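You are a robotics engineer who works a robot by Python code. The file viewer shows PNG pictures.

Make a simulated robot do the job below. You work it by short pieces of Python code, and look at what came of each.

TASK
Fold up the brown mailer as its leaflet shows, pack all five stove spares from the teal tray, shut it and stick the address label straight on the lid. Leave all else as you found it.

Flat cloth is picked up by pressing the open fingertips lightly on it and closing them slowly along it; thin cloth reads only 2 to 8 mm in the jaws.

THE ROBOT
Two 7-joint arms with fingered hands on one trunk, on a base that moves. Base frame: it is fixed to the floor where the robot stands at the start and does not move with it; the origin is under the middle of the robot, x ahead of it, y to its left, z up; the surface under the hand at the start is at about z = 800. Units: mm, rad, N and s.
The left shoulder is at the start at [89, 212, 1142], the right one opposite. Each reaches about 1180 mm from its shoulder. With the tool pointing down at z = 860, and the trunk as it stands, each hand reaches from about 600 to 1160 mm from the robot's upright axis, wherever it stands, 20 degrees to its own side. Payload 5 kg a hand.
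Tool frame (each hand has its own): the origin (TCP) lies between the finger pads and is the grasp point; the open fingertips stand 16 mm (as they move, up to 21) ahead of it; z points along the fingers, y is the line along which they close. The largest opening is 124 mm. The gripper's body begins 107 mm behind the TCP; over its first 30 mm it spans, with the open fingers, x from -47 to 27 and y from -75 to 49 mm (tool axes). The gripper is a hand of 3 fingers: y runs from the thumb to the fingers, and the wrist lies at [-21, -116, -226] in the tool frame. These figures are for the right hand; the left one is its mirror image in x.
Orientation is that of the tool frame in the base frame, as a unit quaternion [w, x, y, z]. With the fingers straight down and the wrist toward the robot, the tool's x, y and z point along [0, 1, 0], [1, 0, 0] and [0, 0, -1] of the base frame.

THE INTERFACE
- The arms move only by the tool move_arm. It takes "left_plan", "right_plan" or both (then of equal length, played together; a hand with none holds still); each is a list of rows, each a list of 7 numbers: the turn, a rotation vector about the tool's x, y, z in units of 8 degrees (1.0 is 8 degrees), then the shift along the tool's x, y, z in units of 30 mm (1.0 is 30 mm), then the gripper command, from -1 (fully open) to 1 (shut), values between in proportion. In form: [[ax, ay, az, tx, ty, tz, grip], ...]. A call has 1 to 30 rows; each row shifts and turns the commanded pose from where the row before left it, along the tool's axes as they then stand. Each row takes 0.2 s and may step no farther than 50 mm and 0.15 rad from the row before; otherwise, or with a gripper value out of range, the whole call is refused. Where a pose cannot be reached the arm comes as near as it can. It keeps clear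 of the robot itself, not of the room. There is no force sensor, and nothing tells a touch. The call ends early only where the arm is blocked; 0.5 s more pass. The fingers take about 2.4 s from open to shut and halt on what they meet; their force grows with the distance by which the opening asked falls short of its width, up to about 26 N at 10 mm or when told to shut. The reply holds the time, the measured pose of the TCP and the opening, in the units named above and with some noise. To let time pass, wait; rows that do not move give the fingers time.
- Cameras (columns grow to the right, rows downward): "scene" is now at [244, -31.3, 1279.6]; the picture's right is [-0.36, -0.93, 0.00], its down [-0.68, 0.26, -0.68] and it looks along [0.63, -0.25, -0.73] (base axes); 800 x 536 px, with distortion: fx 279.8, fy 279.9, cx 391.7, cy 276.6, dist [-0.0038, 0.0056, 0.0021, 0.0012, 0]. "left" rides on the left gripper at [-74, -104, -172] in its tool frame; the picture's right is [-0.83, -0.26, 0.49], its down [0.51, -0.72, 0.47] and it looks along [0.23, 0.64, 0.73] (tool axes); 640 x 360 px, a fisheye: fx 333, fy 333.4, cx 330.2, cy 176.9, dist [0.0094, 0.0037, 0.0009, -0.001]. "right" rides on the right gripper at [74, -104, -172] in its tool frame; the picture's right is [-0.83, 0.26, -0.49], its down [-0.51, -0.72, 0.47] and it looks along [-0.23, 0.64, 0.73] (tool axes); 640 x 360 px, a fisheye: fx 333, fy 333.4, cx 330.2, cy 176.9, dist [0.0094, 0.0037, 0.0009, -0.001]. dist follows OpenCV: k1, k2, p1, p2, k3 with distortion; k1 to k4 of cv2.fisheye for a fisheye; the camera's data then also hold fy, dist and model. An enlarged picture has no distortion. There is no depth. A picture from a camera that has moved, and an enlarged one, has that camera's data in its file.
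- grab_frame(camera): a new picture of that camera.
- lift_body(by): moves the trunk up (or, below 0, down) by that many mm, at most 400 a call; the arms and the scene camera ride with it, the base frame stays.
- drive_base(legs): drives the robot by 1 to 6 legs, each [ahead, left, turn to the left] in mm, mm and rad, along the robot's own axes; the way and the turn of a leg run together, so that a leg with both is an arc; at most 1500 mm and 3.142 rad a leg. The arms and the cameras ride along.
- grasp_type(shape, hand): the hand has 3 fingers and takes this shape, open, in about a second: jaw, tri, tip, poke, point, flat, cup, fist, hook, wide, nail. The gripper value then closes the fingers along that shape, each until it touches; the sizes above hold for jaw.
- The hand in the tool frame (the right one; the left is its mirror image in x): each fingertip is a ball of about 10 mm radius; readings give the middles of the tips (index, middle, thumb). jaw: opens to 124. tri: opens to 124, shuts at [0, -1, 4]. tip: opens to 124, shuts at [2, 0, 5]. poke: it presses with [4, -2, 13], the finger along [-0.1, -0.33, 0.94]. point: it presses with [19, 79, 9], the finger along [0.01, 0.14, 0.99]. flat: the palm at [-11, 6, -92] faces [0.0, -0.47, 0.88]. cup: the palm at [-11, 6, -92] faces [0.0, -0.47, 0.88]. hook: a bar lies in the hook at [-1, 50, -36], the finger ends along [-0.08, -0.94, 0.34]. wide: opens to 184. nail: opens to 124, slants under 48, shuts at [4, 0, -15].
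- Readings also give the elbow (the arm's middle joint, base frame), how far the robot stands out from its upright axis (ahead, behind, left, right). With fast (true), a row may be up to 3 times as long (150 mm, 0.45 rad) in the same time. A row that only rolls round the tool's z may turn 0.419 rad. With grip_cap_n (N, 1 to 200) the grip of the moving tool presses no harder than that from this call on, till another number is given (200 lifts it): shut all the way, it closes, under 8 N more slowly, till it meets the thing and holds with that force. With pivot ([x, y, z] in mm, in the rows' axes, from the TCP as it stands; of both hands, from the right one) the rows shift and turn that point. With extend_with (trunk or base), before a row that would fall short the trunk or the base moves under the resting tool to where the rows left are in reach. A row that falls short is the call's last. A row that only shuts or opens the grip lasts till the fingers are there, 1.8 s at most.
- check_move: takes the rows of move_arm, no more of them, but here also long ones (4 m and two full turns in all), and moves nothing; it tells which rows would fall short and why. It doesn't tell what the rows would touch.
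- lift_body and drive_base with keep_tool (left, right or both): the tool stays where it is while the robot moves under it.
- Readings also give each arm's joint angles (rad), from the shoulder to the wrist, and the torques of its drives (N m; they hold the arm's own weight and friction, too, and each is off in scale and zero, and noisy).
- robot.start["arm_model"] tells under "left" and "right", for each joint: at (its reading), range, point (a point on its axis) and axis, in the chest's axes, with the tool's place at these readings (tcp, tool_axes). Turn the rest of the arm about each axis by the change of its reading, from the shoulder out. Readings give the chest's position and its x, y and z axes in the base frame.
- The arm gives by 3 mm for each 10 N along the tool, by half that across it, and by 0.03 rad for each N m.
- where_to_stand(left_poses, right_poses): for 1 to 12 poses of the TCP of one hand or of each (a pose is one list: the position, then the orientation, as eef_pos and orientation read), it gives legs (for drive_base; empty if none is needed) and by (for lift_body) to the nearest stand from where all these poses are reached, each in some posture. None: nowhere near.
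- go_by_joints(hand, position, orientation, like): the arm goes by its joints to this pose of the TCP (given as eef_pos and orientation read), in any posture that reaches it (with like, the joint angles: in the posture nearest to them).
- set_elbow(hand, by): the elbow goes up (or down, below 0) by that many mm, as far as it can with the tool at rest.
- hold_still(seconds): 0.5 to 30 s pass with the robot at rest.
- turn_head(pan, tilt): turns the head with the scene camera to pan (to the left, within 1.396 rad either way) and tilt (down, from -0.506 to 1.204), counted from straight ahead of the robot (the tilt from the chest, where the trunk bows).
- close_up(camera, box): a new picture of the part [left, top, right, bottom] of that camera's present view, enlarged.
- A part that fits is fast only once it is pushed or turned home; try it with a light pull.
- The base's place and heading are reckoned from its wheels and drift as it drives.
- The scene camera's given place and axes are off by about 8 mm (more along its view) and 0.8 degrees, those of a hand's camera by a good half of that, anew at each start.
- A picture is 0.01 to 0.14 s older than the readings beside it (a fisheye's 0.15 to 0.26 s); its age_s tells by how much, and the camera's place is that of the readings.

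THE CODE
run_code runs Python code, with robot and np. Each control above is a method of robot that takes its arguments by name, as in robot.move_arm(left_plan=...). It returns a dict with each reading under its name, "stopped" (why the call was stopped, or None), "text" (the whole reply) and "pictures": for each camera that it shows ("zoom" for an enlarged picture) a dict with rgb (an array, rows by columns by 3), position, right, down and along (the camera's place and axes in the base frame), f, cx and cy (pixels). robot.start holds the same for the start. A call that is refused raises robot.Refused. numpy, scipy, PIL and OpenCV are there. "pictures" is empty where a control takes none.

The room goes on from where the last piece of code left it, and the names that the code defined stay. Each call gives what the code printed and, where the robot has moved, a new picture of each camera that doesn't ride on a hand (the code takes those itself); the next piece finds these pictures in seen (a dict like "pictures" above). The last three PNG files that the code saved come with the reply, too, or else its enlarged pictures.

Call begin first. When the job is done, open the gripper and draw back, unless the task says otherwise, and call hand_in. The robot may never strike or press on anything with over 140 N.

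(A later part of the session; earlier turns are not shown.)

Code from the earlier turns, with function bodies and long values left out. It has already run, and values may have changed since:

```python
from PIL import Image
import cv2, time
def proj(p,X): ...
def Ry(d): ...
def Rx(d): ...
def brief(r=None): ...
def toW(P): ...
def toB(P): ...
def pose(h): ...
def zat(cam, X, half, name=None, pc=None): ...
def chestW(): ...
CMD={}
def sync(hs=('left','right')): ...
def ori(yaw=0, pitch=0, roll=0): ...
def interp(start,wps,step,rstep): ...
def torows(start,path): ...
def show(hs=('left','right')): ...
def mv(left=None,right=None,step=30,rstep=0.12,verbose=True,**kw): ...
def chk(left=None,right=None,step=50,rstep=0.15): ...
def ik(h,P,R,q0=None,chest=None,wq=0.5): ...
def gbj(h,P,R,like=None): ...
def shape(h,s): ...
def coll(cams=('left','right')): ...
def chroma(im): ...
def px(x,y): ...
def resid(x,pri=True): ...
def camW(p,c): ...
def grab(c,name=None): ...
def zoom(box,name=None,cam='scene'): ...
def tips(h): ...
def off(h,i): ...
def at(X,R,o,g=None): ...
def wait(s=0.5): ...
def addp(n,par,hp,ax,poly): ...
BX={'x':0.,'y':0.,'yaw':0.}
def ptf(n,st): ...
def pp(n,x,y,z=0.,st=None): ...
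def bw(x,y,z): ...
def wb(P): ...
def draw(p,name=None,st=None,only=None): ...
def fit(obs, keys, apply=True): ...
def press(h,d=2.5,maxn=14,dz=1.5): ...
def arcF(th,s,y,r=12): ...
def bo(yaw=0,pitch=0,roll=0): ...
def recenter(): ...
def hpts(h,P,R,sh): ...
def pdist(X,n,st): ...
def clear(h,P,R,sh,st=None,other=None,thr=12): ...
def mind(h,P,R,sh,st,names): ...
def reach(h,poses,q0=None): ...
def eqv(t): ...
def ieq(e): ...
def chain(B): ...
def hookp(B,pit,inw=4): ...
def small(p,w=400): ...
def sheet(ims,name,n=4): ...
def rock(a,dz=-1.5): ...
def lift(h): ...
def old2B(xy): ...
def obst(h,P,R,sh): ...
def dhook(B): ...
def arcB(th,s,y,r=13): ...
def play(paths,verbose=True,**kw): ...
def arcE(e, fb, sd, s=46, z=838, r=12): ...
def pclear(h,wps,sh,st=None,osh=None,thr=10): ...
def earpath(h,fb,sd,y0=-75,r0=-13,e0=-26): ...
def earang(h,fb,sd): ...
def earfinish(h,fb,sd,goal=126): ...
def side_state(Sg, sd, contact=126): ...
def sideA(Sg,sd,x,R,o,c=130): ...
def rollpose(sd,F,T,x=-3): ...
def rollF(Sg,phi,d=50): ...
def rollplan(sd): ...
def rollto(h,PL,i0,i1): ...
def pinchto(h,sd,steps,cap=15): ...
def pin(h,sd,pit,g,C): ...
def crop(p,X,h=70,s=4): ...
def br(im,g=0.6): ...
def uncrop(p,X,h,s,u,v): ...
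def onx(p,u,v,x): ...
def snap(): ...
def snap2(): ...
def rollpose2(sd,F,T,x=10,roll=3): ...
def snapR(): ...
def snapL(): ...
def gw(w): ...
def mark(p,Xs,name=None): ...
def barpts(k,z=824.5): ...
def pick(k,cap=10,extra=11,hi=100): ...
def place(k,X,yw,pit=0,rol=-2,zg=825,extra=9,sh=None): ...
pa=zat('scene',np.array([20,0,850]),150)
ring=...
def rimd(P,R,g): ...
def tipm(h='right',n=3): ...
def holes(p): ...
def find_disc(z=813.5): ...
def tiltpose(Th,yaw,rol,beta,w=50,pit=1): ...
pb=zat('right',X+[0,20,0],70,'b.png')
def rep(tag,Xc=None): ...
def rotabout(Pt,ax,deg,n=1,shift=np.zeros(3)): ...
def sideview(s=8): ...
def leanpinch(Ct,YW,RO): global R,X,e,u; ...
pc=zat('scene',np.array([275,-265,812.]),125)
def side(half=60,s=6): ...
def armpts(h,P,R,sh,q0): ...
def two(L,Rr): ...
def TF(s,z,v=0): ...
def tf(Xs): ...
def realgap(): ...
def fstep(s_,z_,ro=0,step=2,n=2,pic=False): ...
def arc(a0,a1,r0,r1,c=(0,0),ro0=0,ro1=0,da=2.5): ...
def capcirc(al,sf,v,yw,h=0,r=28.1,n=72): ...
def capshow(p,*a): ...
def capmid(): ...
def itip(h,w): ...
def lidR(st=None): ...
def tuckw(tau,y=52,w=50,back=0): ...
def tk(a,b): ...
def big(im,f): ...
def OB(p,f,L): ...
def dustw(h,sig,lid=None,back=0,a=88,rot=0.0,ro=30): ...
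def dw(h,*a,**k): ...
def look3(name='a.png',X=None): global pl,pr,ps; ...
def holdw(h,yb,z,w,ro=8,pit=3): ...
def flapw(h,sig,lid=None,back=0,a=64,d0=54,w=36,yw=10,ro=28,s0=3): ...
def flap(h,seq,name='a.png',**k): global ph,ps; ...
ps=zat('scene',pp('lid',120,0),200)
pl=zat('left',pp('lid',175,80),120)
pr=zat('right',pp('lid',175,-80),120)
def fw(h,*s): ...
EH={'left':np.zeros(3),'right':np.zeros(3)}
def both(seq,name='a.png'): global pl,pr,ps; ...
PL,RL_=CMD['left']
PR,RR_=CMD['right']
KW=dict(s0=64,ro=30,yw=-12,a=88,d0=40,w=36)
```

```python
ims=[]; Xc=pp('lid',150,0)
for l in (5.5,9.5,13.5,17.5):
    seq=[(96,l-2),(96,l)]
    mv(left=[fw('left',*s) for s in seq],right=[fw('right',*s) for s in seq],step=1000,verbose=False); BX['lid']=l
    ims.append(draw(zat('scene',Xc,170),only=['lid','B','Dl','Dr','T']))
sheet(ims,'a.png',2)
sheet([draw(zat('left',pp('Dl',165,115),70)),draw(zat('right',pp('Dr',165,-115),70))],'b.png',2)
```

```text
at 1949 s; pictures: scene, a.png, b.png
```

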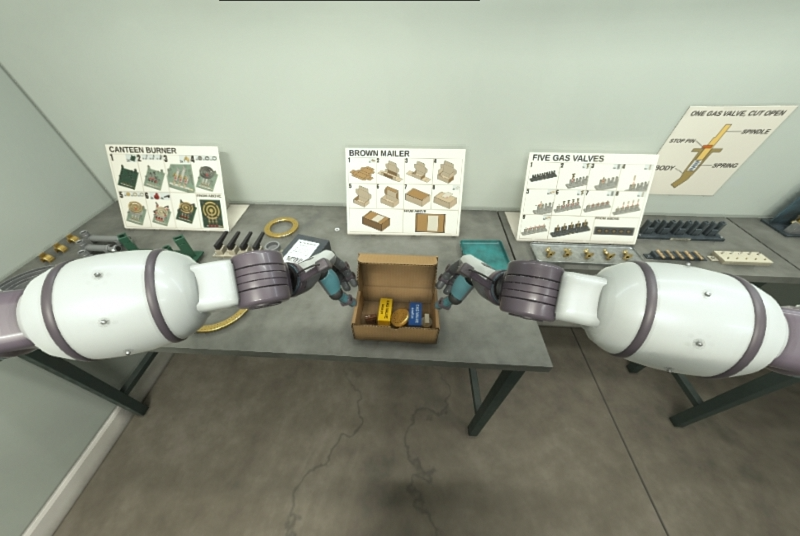

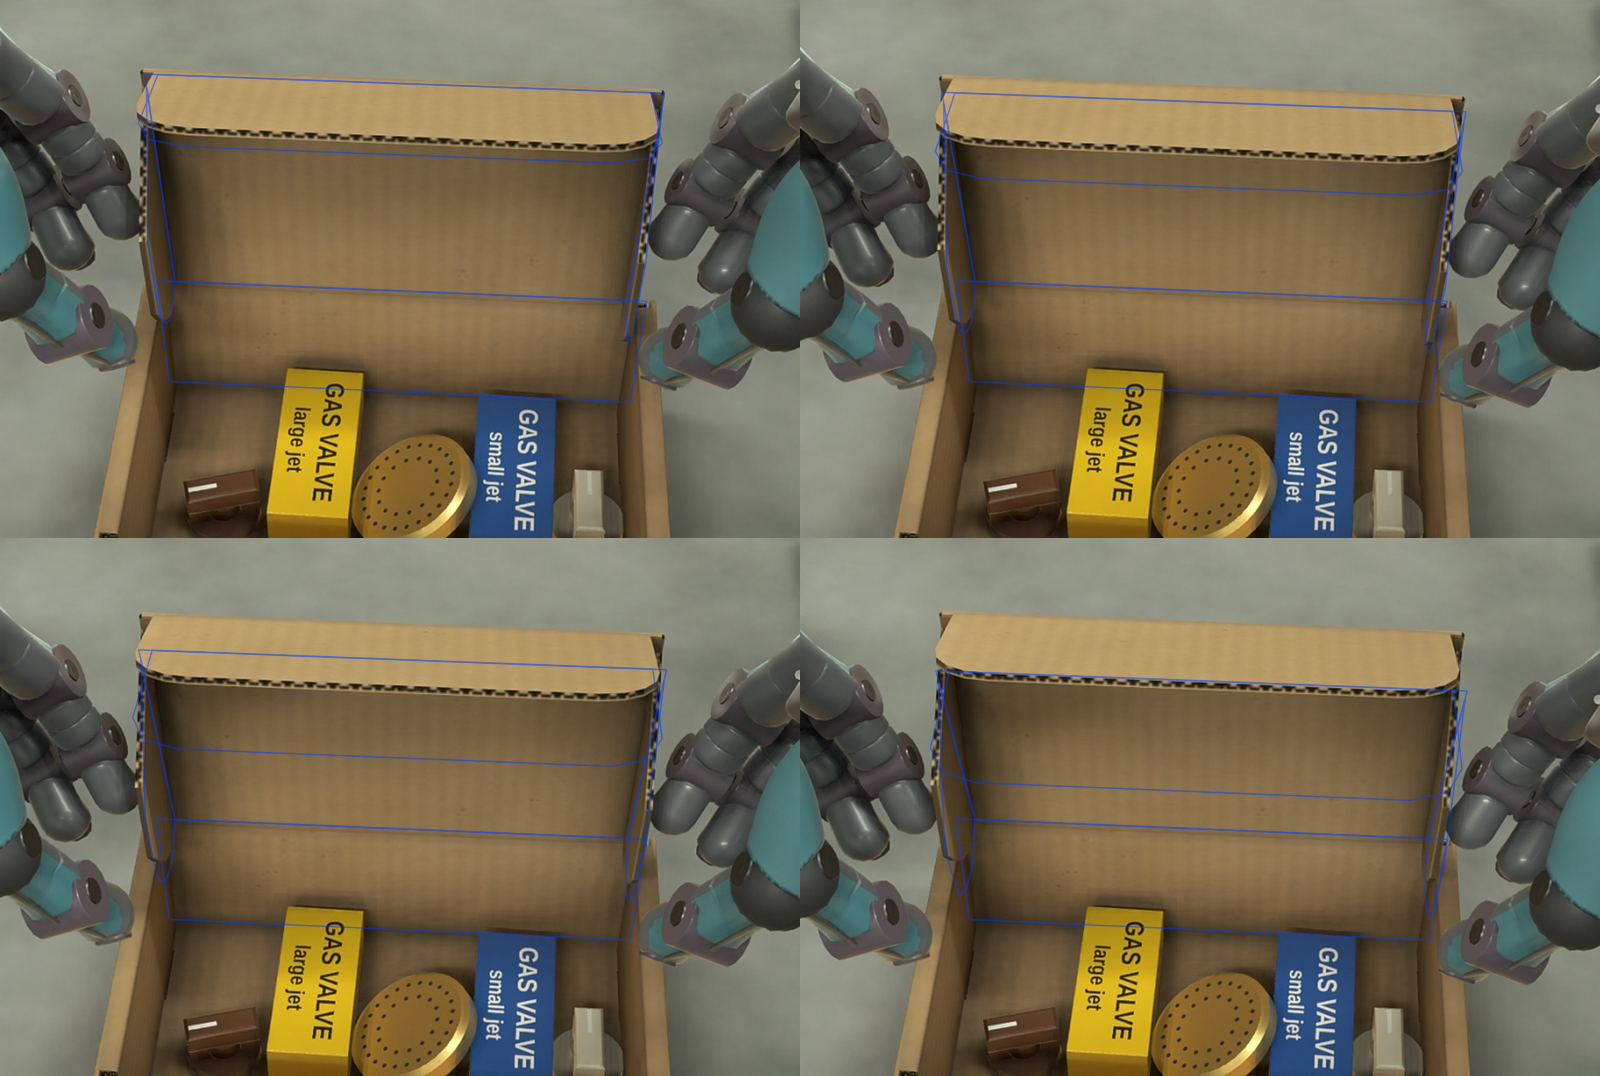

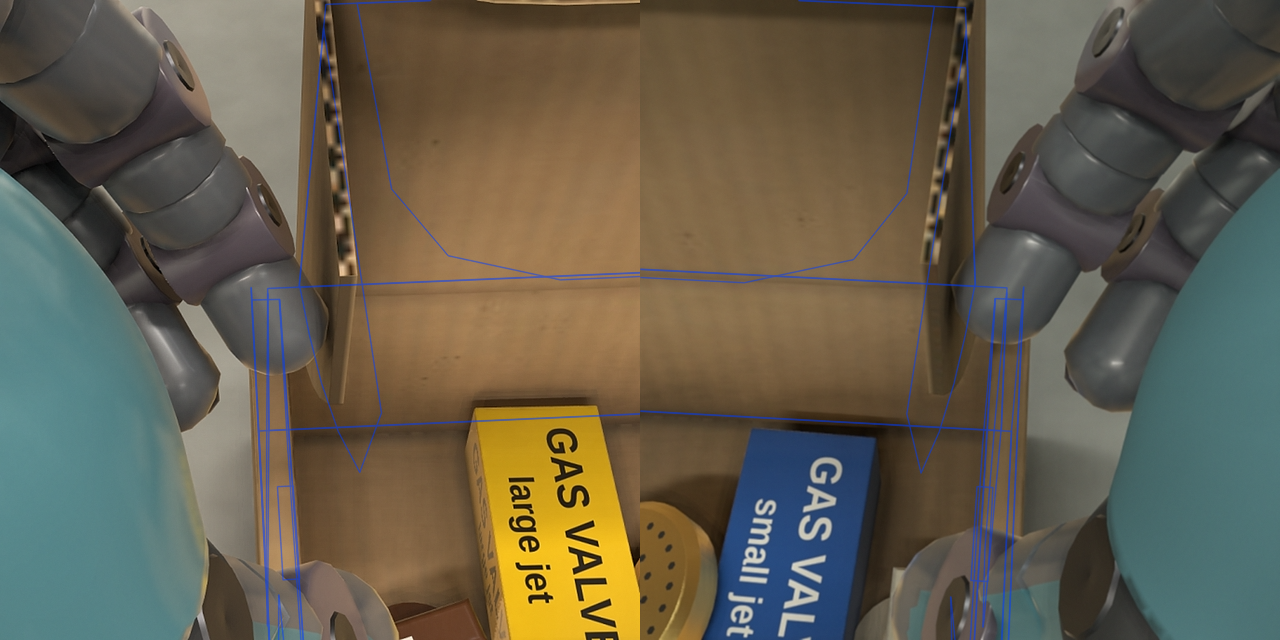

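```python
PL,RL_=CMD['left']; PR,RR_=CMD['right']
mv(left=[(PL+[0,38,5],RL_),(PL+[10,70,15],RL_)],right=[(PR+[0,-38,5],RR_),(PR+[10,-70,15],RR_)],step=6,verbose=False)
BX.update(lid=1.5,Dl=69,Dr=69,T=64)
WO=34
def overw(h,lat,a=82,st=None,gap=13,ro=68):
    sg=1 if h=='left' else -1; st=st or BX
    return at(pp('lid',136+a,sg*lat,-gap+(WO+21)/2,st),lidR(st)@ori(0,0,-sg*ro),[0,0,3],gw(WO))
def sigof(lat,D=WO+21-13): 
    u=97.5-lat; return np.degrees(np.arccos(11.3/np.hypot(D,u))+np.arctan2(u,D))+0 if False else 90+np.degrees(np.arctan2(u,D)+np.arcsin(11.3/np.hypot(D,u)))
for lat in (150,108,90,72):
    for h in('left','right'):
        st=dict(BX); st['Dl']=st['Dr']=max(69,sigof(lat)); w_=overw(h,lat); q,er=ik(h,w_[0],w_[1]); print(lat,round(sigof(lat)),h,w_[0].round(),round(er,1),q.round(2),clear(h,w_[0],w_[1],gw(WO),st,thr=10),obst(h,w_[0],w_[1],gw(WO)))
wl=[overw('left',175),overw('left',150)]; wr=[overw('right',175),overw('right',150)]
t_=chk(left=wl+[overw('left',70)],right=wr+[overw('right',70)])
if 'every row' in t_:
    mv(left=wl,right=wr,step=10,rstep=0.08,verbose=False); wait(.5)
    for h in('left','right'):
        t=tipm(h); R,t0=ptf('lid',BX); print(h,((t-t0)@R-[136,0,0]).round(1).tolist())
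    sheet([draw(zat('left',pp('Dl',200,115),85)),draw(zat('right',pp('Dr',200,-115),85)),draw(zat('scene',pp('lid',190,0),200))],'a.png',2)
```

```text
150 48 left [ 66. 165. 953.] 0.0 [ 1.7   1.06 -1.87  1.77  0.6   0.24  1.98] table/m2:128 
150 48 right [  71. -140.  953.] 0.0 [ 1.38  1.17 -1.51  1.88  0.62  0.08  1.89] table/m2:128 
108 91 left [ 67. 123. 953.] 0.0 [ 1.63  1.01 -1.78  1.8   0.69  0.15  1.87] Dl/i2:0 Dl/t2:0 lid/i2:0 Dl/m2:6 lid/m2:6 Dl/i1:7 lid/i1:7 table/m2:128 
108 91 right [ 70. -98. 953.] 0.0 [ 1.27  1.1  -1.37  1.9   0.63 -0.02  1.84] Dr/i2:0 Dr/t2:0 lid/i2:0 Dr/m2:6 lid/m2:6 Dr/i1:7 lid/i1:7 table/m2:128 
90 115 left [ 67. 105. 953.] 0.0 [ 1.59  1.   -1.73  1.81  0.72  0.11  1.83] lid/m2:-3 Dl/m2:-2 lid/i2:-2 Dl/t2:-1 Dl/i1:0 Dl/i2:0 lid/i1:0 table/m2:128 
90 115 right [ 70. -80. 953.] 0.0 [ 1.23  1.07 -1.31  1.91  0.61 -0.06  1.84] lid/m2:-3 Dr/m2:-2 lid/i2:-2 Dr/t2:-1 Dr/i1:0 Dr/i2:0 lid/i1:0 table/m2:128 
72 135 left [ 68.  87. 953.] 0.0 [ 1.54  0.97 -1.67  1.82  0.75  0.07  1.78] lid/m2:-3 lid/i2:-2 Dl/t2:-1 lid/i1:0 Dl/i1:3 Dl/i0:4 lid/i0:4 Dl/m2:6 Dl/m1:9 lid/m1:9 table/m2:128 
72 135 right [ 70. -62. 953.] 0.0 [ 1.2   1.04 -1.27  1.91  0.59 -0.1   1.85] lid/m2:-3 lid/i2:-2 Dr/t2:-1 lid/i1:0 Dr/i1:3 Dr/i0:4 lid/i0:4 Dr/m2:6 Dr/m1:9 lid/m1:9 table/m2:128 
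every row is in reach
left fingertips at the last pose, as now bent (base frame): [[660.0, -274.0, 961.0], [659.0, -264.0, 938.0], [604.0, -274.0, 951.0]]
right fingertips at the last pose, as now bent (base frame): [[671.0, -404.0, 960.0], [671.0, -413.0, 937.0], [615.0, -414.0, 952.0]]
left [[90.7, 144.0, -10.1], [66.8, 153.4, -10.9], [82.0, 148.3, 42.9]]
right [[89.9, -147.1, -12.7], [66.4, -155.2, -12.8], [82.2, -151.8, 43.1]]
at 1960 s; pictures: scene, a.png
```

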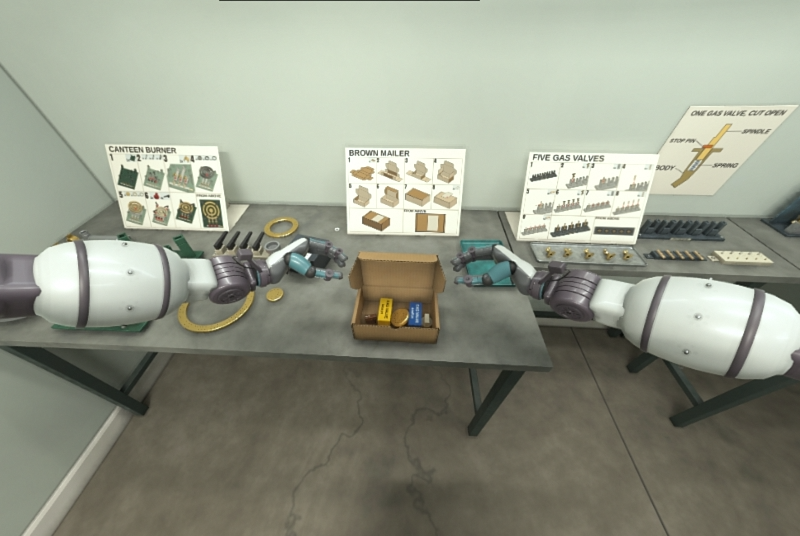

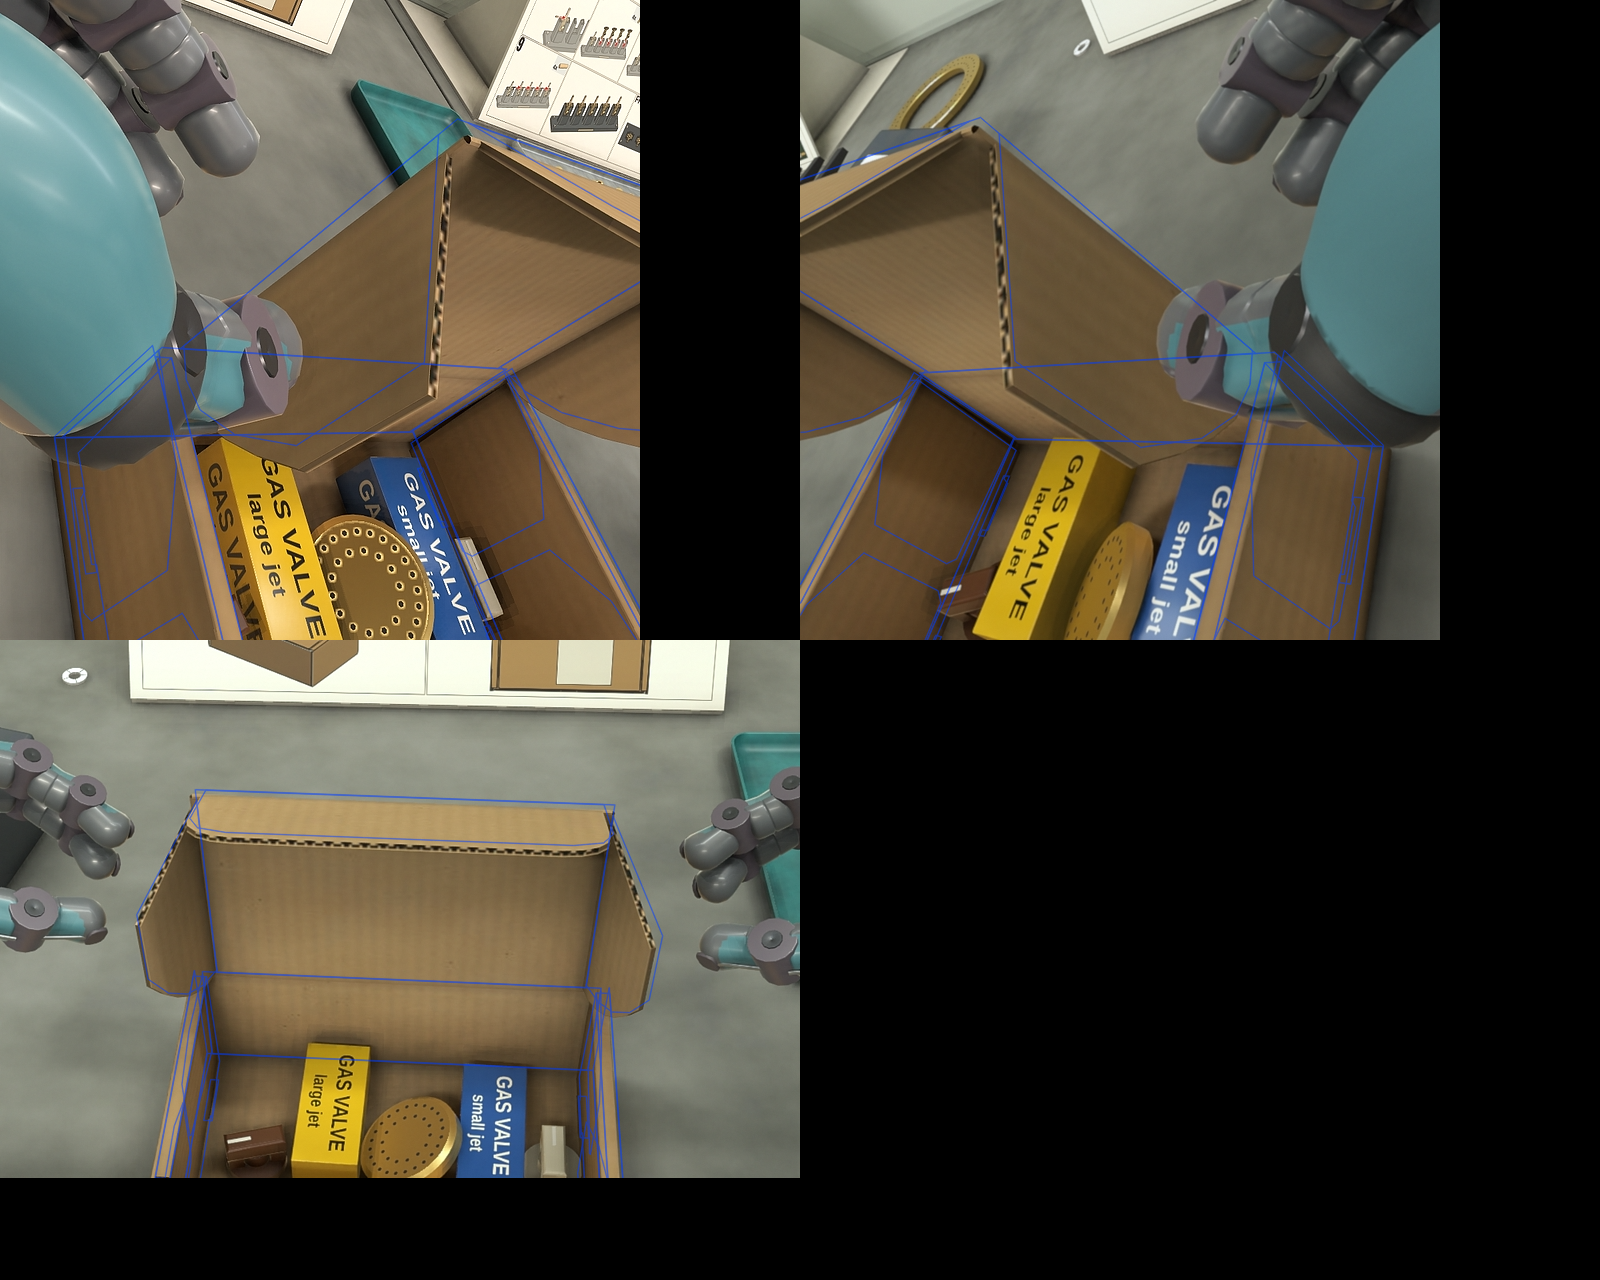

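```python
def look(name,X=None):
    global ps,pl,pr
    pl=zat('left',pp('Dl',200,115),85); pr=zat('right',pp('Dr',200,-115),85); ps=zat('scene',pp('lid',170,0),180)
    sheet([draw(pl),draw(pr),draw(ps),ps['rgb']],name,2)
mv(left=overw('left',112),right=overw('right',112),step=5,verbose=False)
mv(left=overw('left',86),right=overw('right',86),step=3); wait(.5)
B_=dict(BX); BX['Dl']=BX['Dr']=119; look('a.png'); BX.update(B_)
mv(left=overw('left',135),right=overw('right',135),step=5,verbose=False); wait(1)
BX['Dl']=BX['Dr']=90; look('b.png')
```

```text
L P [ 67.8 101.6 955.3] err [0.4 0.2 2. ] aerr [-0.1  0.1 -0.1] w 33.9 jaw elb [-335.  585. 1226.] q [ 1.74  0.97 -1.93  1.81  1.18  0.19  1.44]
R P [ 70.1 -78.3 954.3] err [-0.  -2.1  1. ] aerr [ 0.  -0.2 -0.1] w 32.9 jaw elb [-328. -617. 1125.] q [ 1.18  1.06 -1.25  1.91  0.83 -0.07  1.6 ]
at 1968 s; pictures: scene, a.png, b.png
```

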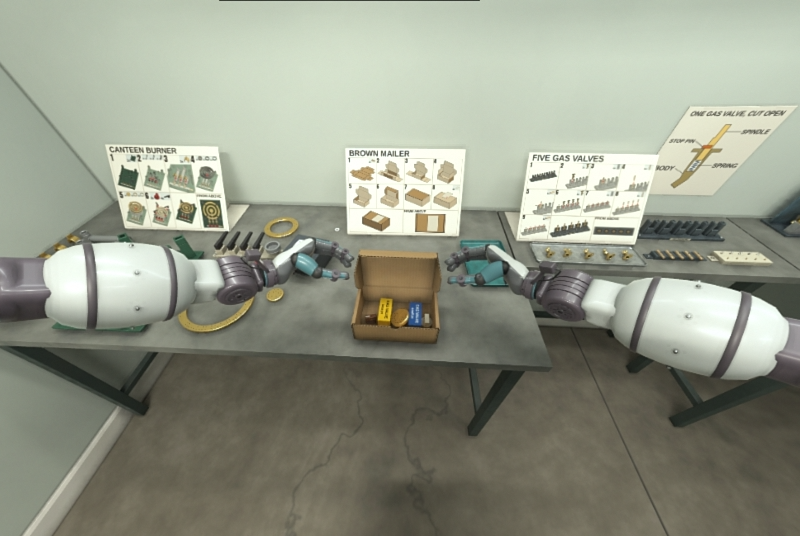

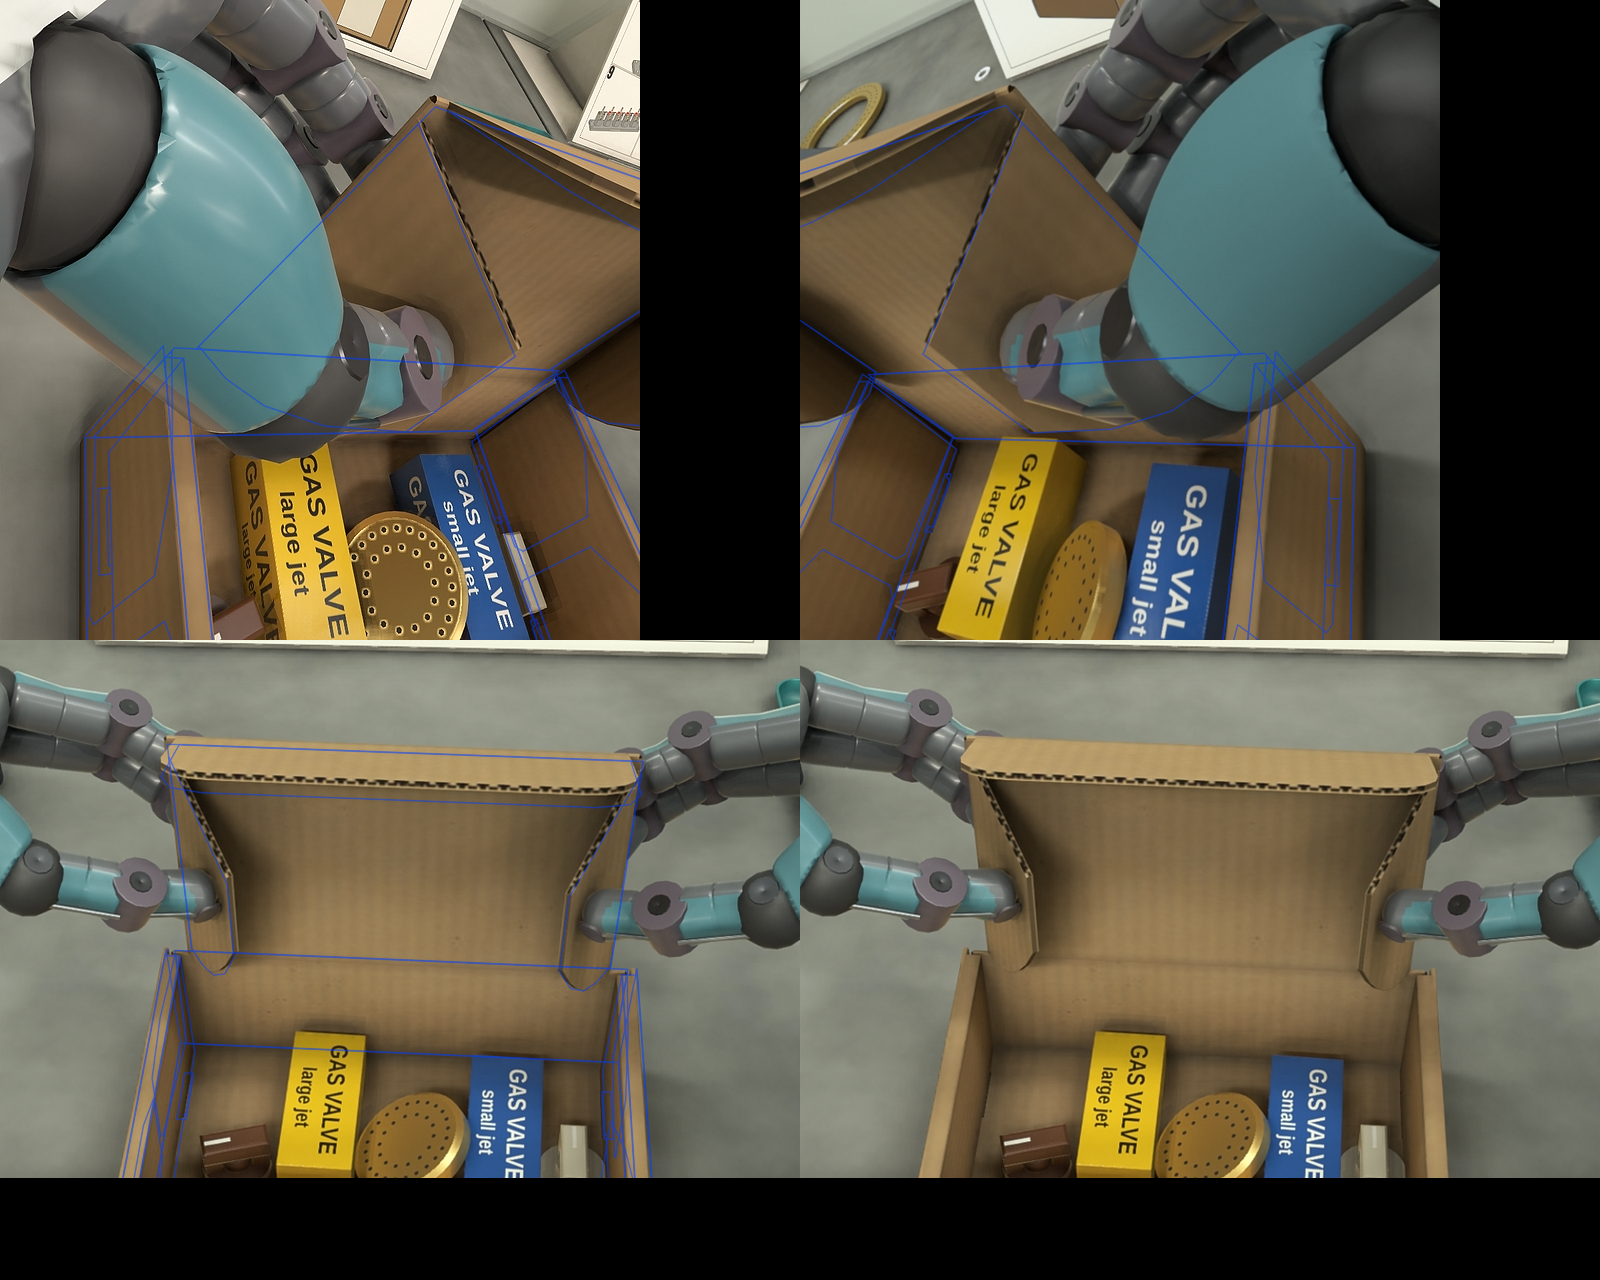

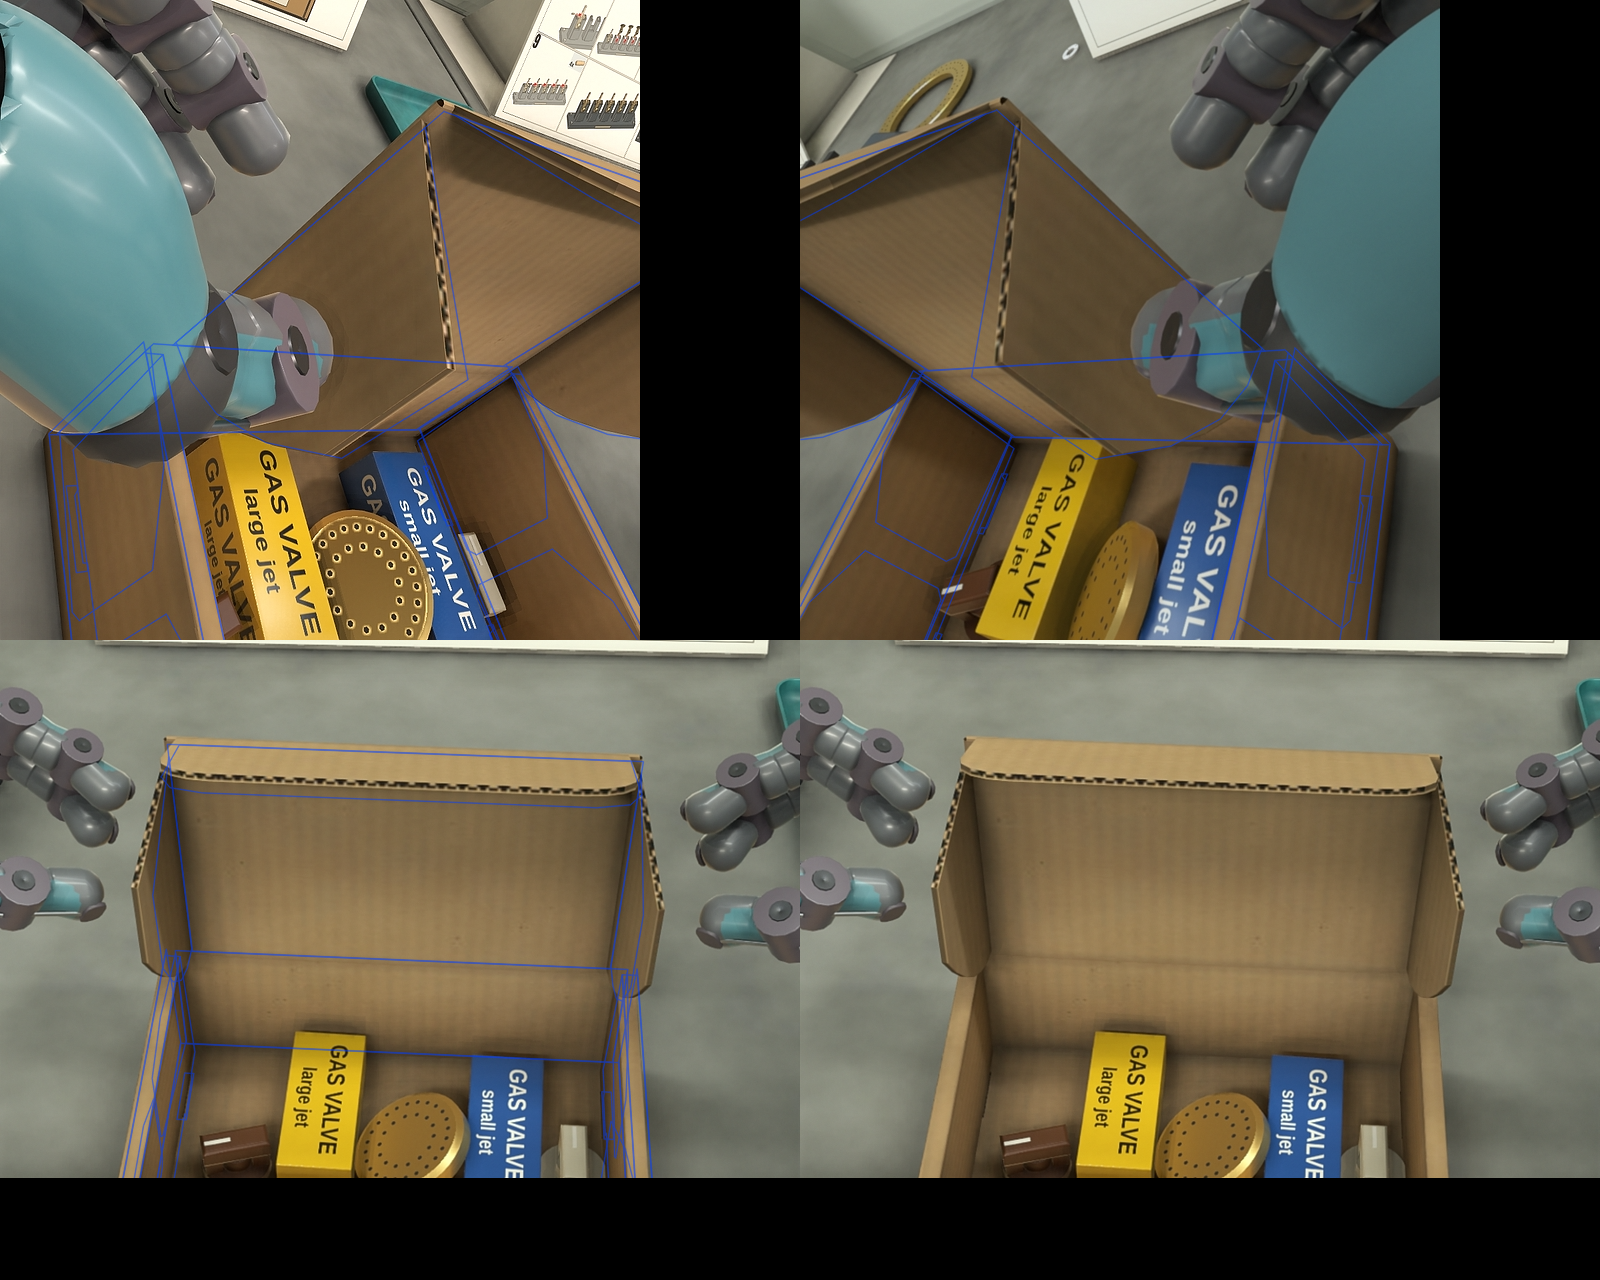

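```python
mv(left=overw('left',105),right=overw('right',105),step=5,verbose=False)
mv(left=overw('left',72.5),right=overw('right',71.5),step=3,verbose=False); wait(.5)
BX['lid']=0; BX['Dl']=BX['Dr']=133; a=draw(zat('scene',pp('lid',170,0),180)); BX['lid']=1.5
mv(left=overw('left',135),right=overw('right',135),step=5,verbose=False); wait(1)
BX['lid']=0; BX['Dl']=BX['Dr']=90; ps=zat('scene',pp('lid',170,0),150)
Image.fromarray(a).save('a.png'); Image.fromarray(big(draw(ps),1.75)).save('b.png')
```

```text
at 1978 s; pictures: scene, a.png, b.png
```

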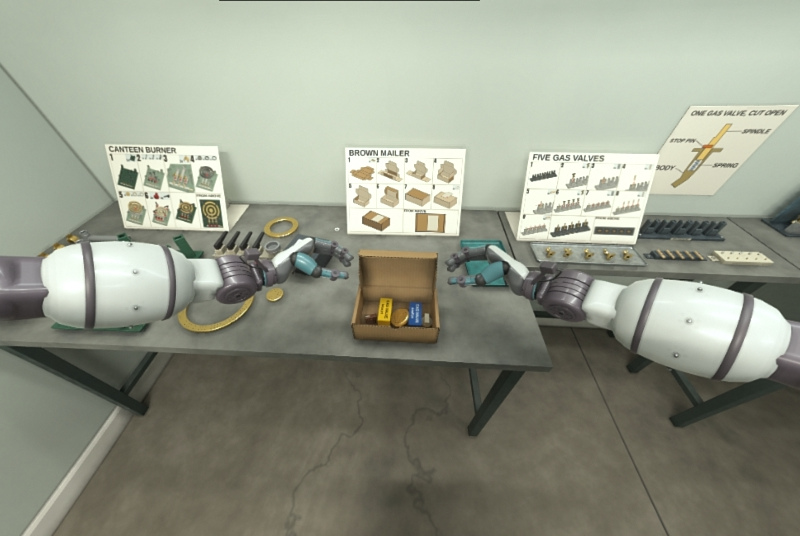

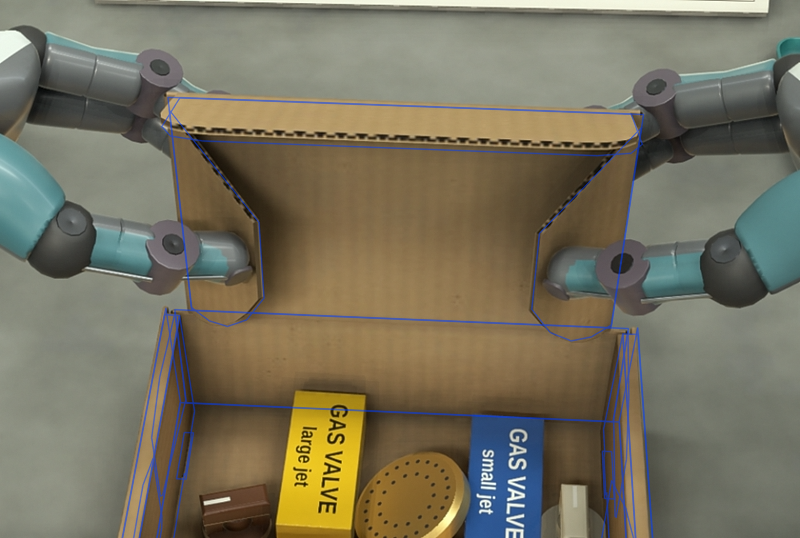

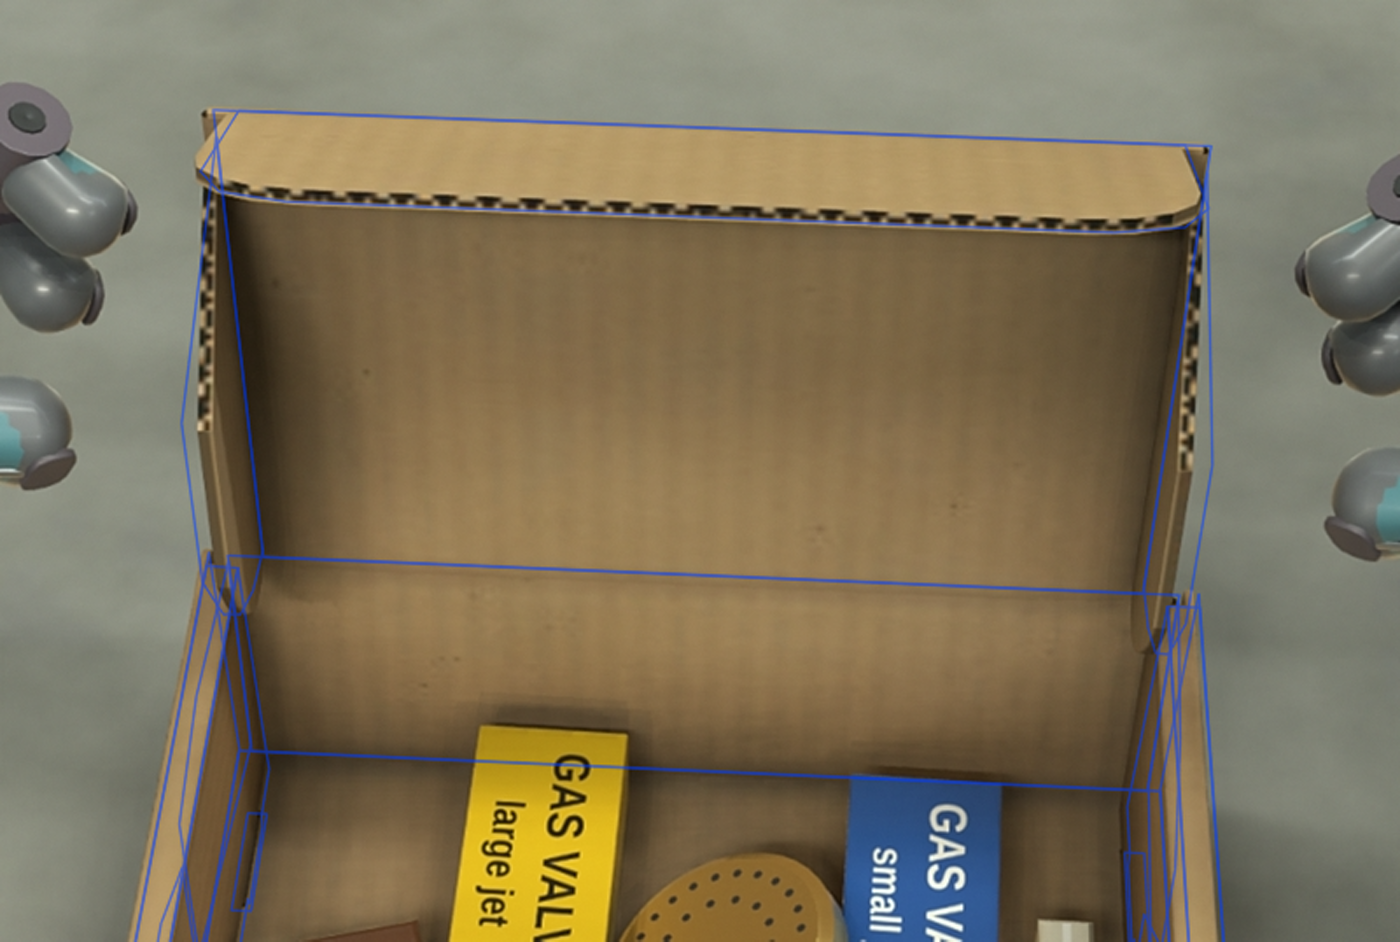

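```python
BX['Dl']=94; BX['Dr']=95
mv(left=overw('left',185),right=overw('right',185),step=10,verbose=False)
mv(left=(np.array([0,190,1010.]),ori(-15,0,-30),gw(40)),right=(np.array([0,-190,1010.]),ori(15,0,25),gw(40)),step=12,rstep=0.08,verbose=False); wait(.5)
K=bw(-2,-81,810)
pa=zat('scene',K,35); pb=zat('left',K,35); pc=zat('right',K,35)
def ring(p,c,r,z,im=None,col=(255,0,0)):
    th=np.linspace(0,2*np.pi,60); im=p['rgb'].copy() if im is None else im
    cv2.polylines(im,[np.round(proj(p,np.c_[c[0]+r*np.cos(th),c[1]+r*np.sin(th),np.full(60,z)])).astype(np.int32)],True,col,1); return im
sheet([br(ring(p,K,15.5,803)) for p in(pa,pb,pc)],'a.png',2)
pk=zat('scene',bw(-2,66,810),35); Image.fromarray(br(pk['rgb'])).save('b.png')
```

```text
STOPPED None ['left hand out of reach, approached as far as the arm can: row 8 (row 8: joint 3, 7 at its end (1 is at the shoulder); short by 6.0 mm and 0.052 rad)']
L P [  12.2  192.  1000.8] err [12.2  2.  -9.2] aerr [-6.8  0.8  2. ] w 38.7 jaw elb [-359.  588. 1417.] q [ 2.5   0.96 -2.58  1.98 -0.55  0.13  3.01]
R P [  13.1 -187.3  999.1] err [ 13.1   2.7 -10.9] aerr [ 8.5  1.  -2.8] w 38.2 jaw elb [-327. -645. 1380.] q [ 2.52  1.16 -2.54  2.12  1.18 -0.25  1.24]
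Traceback (most recent call last):
  File "code276", line 3, in <module>
    mv(left=(np.array([0,190,1010.]),ori(-15,0,-30),gw(40)),right=(np.array([0,-190,1010.]),ori(15,0,25),gw(40)),step=12,rstep=0.08,verbose=False); wait(.5)
    ~~^^^^^^^^^^^^^^^^^^^^^^^^^^^^^^^^^^^^^^^^^^^^^^^^^^^^^^^^^^^^^^^^^^^^^^^^^^^^^^^^^^^^^^^^^^^^^^^^^^^^^^^^^^^^^^^^^^^^^^^^^^^^^^^^^^^^^^^^^^^^
  File "code9", line 77, in mv
    return play(paths,verbose,**kw)
  File "code61", line 14, in play
    print('STOPPED',r['stopped'],extra); show(list(paths)); sync(bad or list(paths)); raise RuntimeError('move ended short')
                                                                                      ^^^^^^^^^^^^^^^^^^^^^^^^^^^^^^^^^^^^^^
RuntimeError: move ended short
at 1982 s; pictures: scene
```

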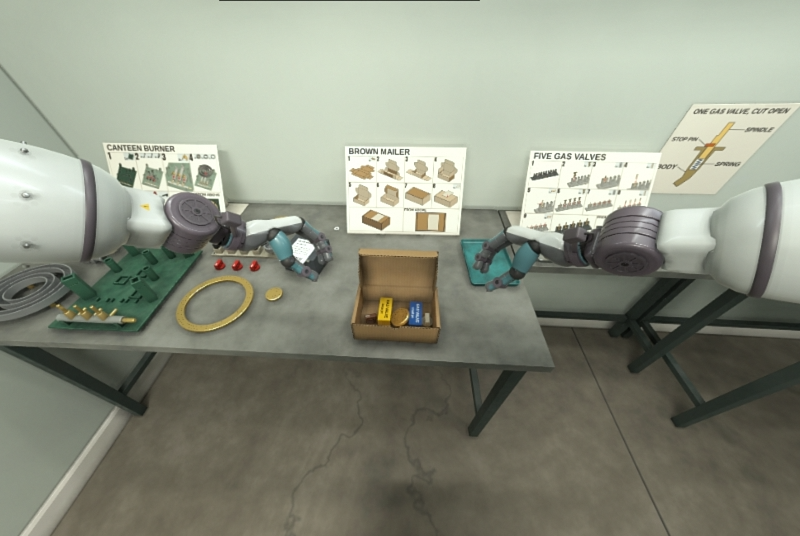

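```python
PL,RL_=CMD['left']; PR,RR_=CMD['right']
wl=[(PL+[-30,120,60],lidR()@ori(-3,0,-52))]; wr=[(PR+[-30,-110,60],lidR()@ori(3,0,45))]
t_=chk(left=wl,right=wr)
for h,w_,like in(('left',wl[0],[1.5,1.3,-1.3,1.9,2.2,-0.5,0.2]),('right',wr[0],[1.5,1.3,-1.3,2.0,1.8,-0.5,0.5])): reach(h,[w_],like)
if 'every row' in t_: mv(left=wl,right=wr,step=15,rstep=0.06)
```

```text
every row is in reach
left fingertips at the last pose, as now bent (base frame): [[562.0, -55.0, 1066.0], [562.0, -40.0, 1046.0], [501.0, -51.0, 1060.0]]
right fingertips at the last pose, as now bent (base frame): [[602.0, -642.0, 1061.0], [604.0, -659.0, 1044.0], [544.0, -657.0, 1056.0]]
[ -18.  312. 1061.] e 0.0 [ 1.5   1.43 -1.31  1.96  2.18 -0.52  0.26] elb [-534.  665. 1255.] wr [-126.  507. 1183.]
[ -17. -297. 1059.] e 0.0 [ 1.49  1.59 -1.32  2.13  1.83 -0.45  0.6 ] elb [-490. -708. 1290.] wr [-120. -479. 1204.]
L P [ -18.9  311.3 1061.8] err [-1.1 -0.7  1. ] aerr [ 0.  -0.  -0.1] w 38.7 jaw elb [-510.  657. 1345.] q [ 2.6   1.35 -2.55  1.96 -0.46  0.38  3.  ]
R P [ -14.6 -298.5 1058.1] err [ 2.3 -1.2 -1. ] aerr [ 0.2  0.1 -0.1] w 38.2 jaw elb [-491. -707. 1282.] q [ 2.47  1.59 -2.29  2.13  1.81 -0.46  0.61]
at 1985 s; pictures: scene
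```

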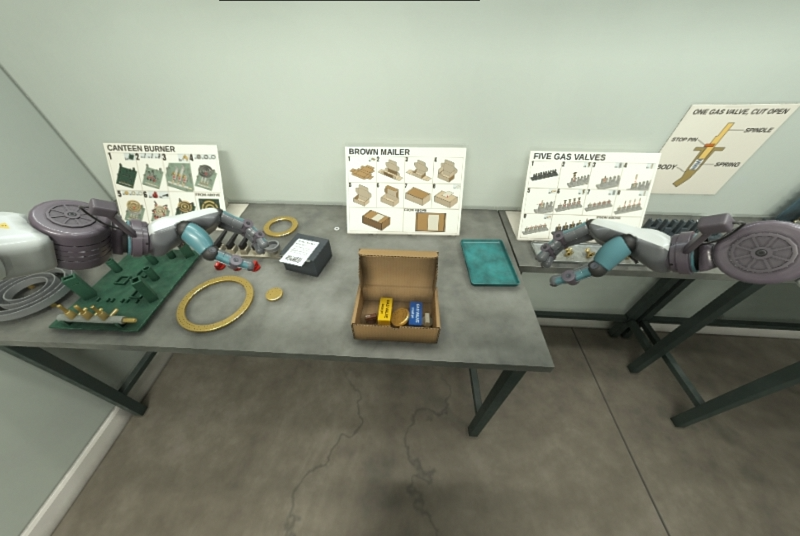

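```python
gbj('left',*CMD['left'],like=[1.5,1.43,-1.31,1.96,2.18,-0.52,0.26])
gbj('right',*CMD['right'],like=[1.49,1.59,-1.32,2.13,1.83,-0.45,0.6])
wl=[(np.array([-20,270,1040.]),ori(-25,0,-30),gw(40)),(np.array([0,190,1010.]),ori(-20,0,-30),gw(40))]; wr=[(np.array([-20,-260,1040.]),ori(25,0,25),gw(40)),(np.array([0,-190,1010.]),ori(20,0,25),gw(40))]
t_=chk(left=wl,right=wr)
if 'every row' in t_: mv(left=wl,right=wr,step=15,rstep=0.08); wait(.5)
K=bw(-2,-81,810)
pa=zat('scene',K,35); pb=zat('left',K,35); pc=zat('right',bw(-2,66,810),35)
def ring(p,c,r,z,im=None,col=(255,0,0)):
    th=np.linspace(0,2*np.pi,60); im=p['rgb'].copy() if im is None else im
    cv2.polylines(im,[np.round(proj(p,np.c_[c[0]+r*np.cos(th),c[1]+r*np.sin(th),np.full(60,z)])).astype(np.int32)],True,col,1); return im
sheet([br(ring(pa,K,15.5,803)),br(ring(pb,K,15.5,803)),br(ring(pc,bw(-2,66,0),15.5,803))],'a.png',2)
```

```text
L P [ -19.   313.3 1060.1] err [-1.3  1.2 -0.7] aerr [ 0.1  0.1 -0. ] w 38.7 jaw elb [-534.  659. 1251.] q [ 1.41  1.42 -1.22  1.95  2.17 -0.53  0.26]
R P [ -17.3 -297.1 1057.7] err [-0.3  0.2 -1.4] aerr [ 0.3  0.2 -0.1] w 38.2 jaw elb [-487. -710. 1292.] q [ 2.45  1.58 -2.3   2.12  1.81 -0.45  0.61]
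every row is in reach
left fingertips at the last pose, as now bent (base frame): [[583.0, -185.0, 1010.0], [590.0, -165.0, 998.0], [528.0, -160.0, 1007.0]]
right fingertips at the last pose, as now bent (base frame): [[606.0, -525.0, 1009.0], [615.0, -546.0, 999.0], [554.0, -557.0, 1006.0]]
L P [   0.3  190.1 1009. ] err [ 0.3  0.1 -1. ] aerr [-0.2  0.   0.1] w 38.7 jaw elb [-414.  625. 1212.] q [ 1.53  1.14 -1.3   1.98  1.58 -0.75  0.48]
R P [  -0.9 -190.4 1009.5] err [-0.9 -0.4 -0.5] aerr [-0.2 -0.   0. ] w 38.2 jaw elb [-345. -664. 1332.] q [ 2.21  1.25 -2.1   2.13  1.37 -0.54  0.83]
at 1998 s; pictures: scene, a.png
```

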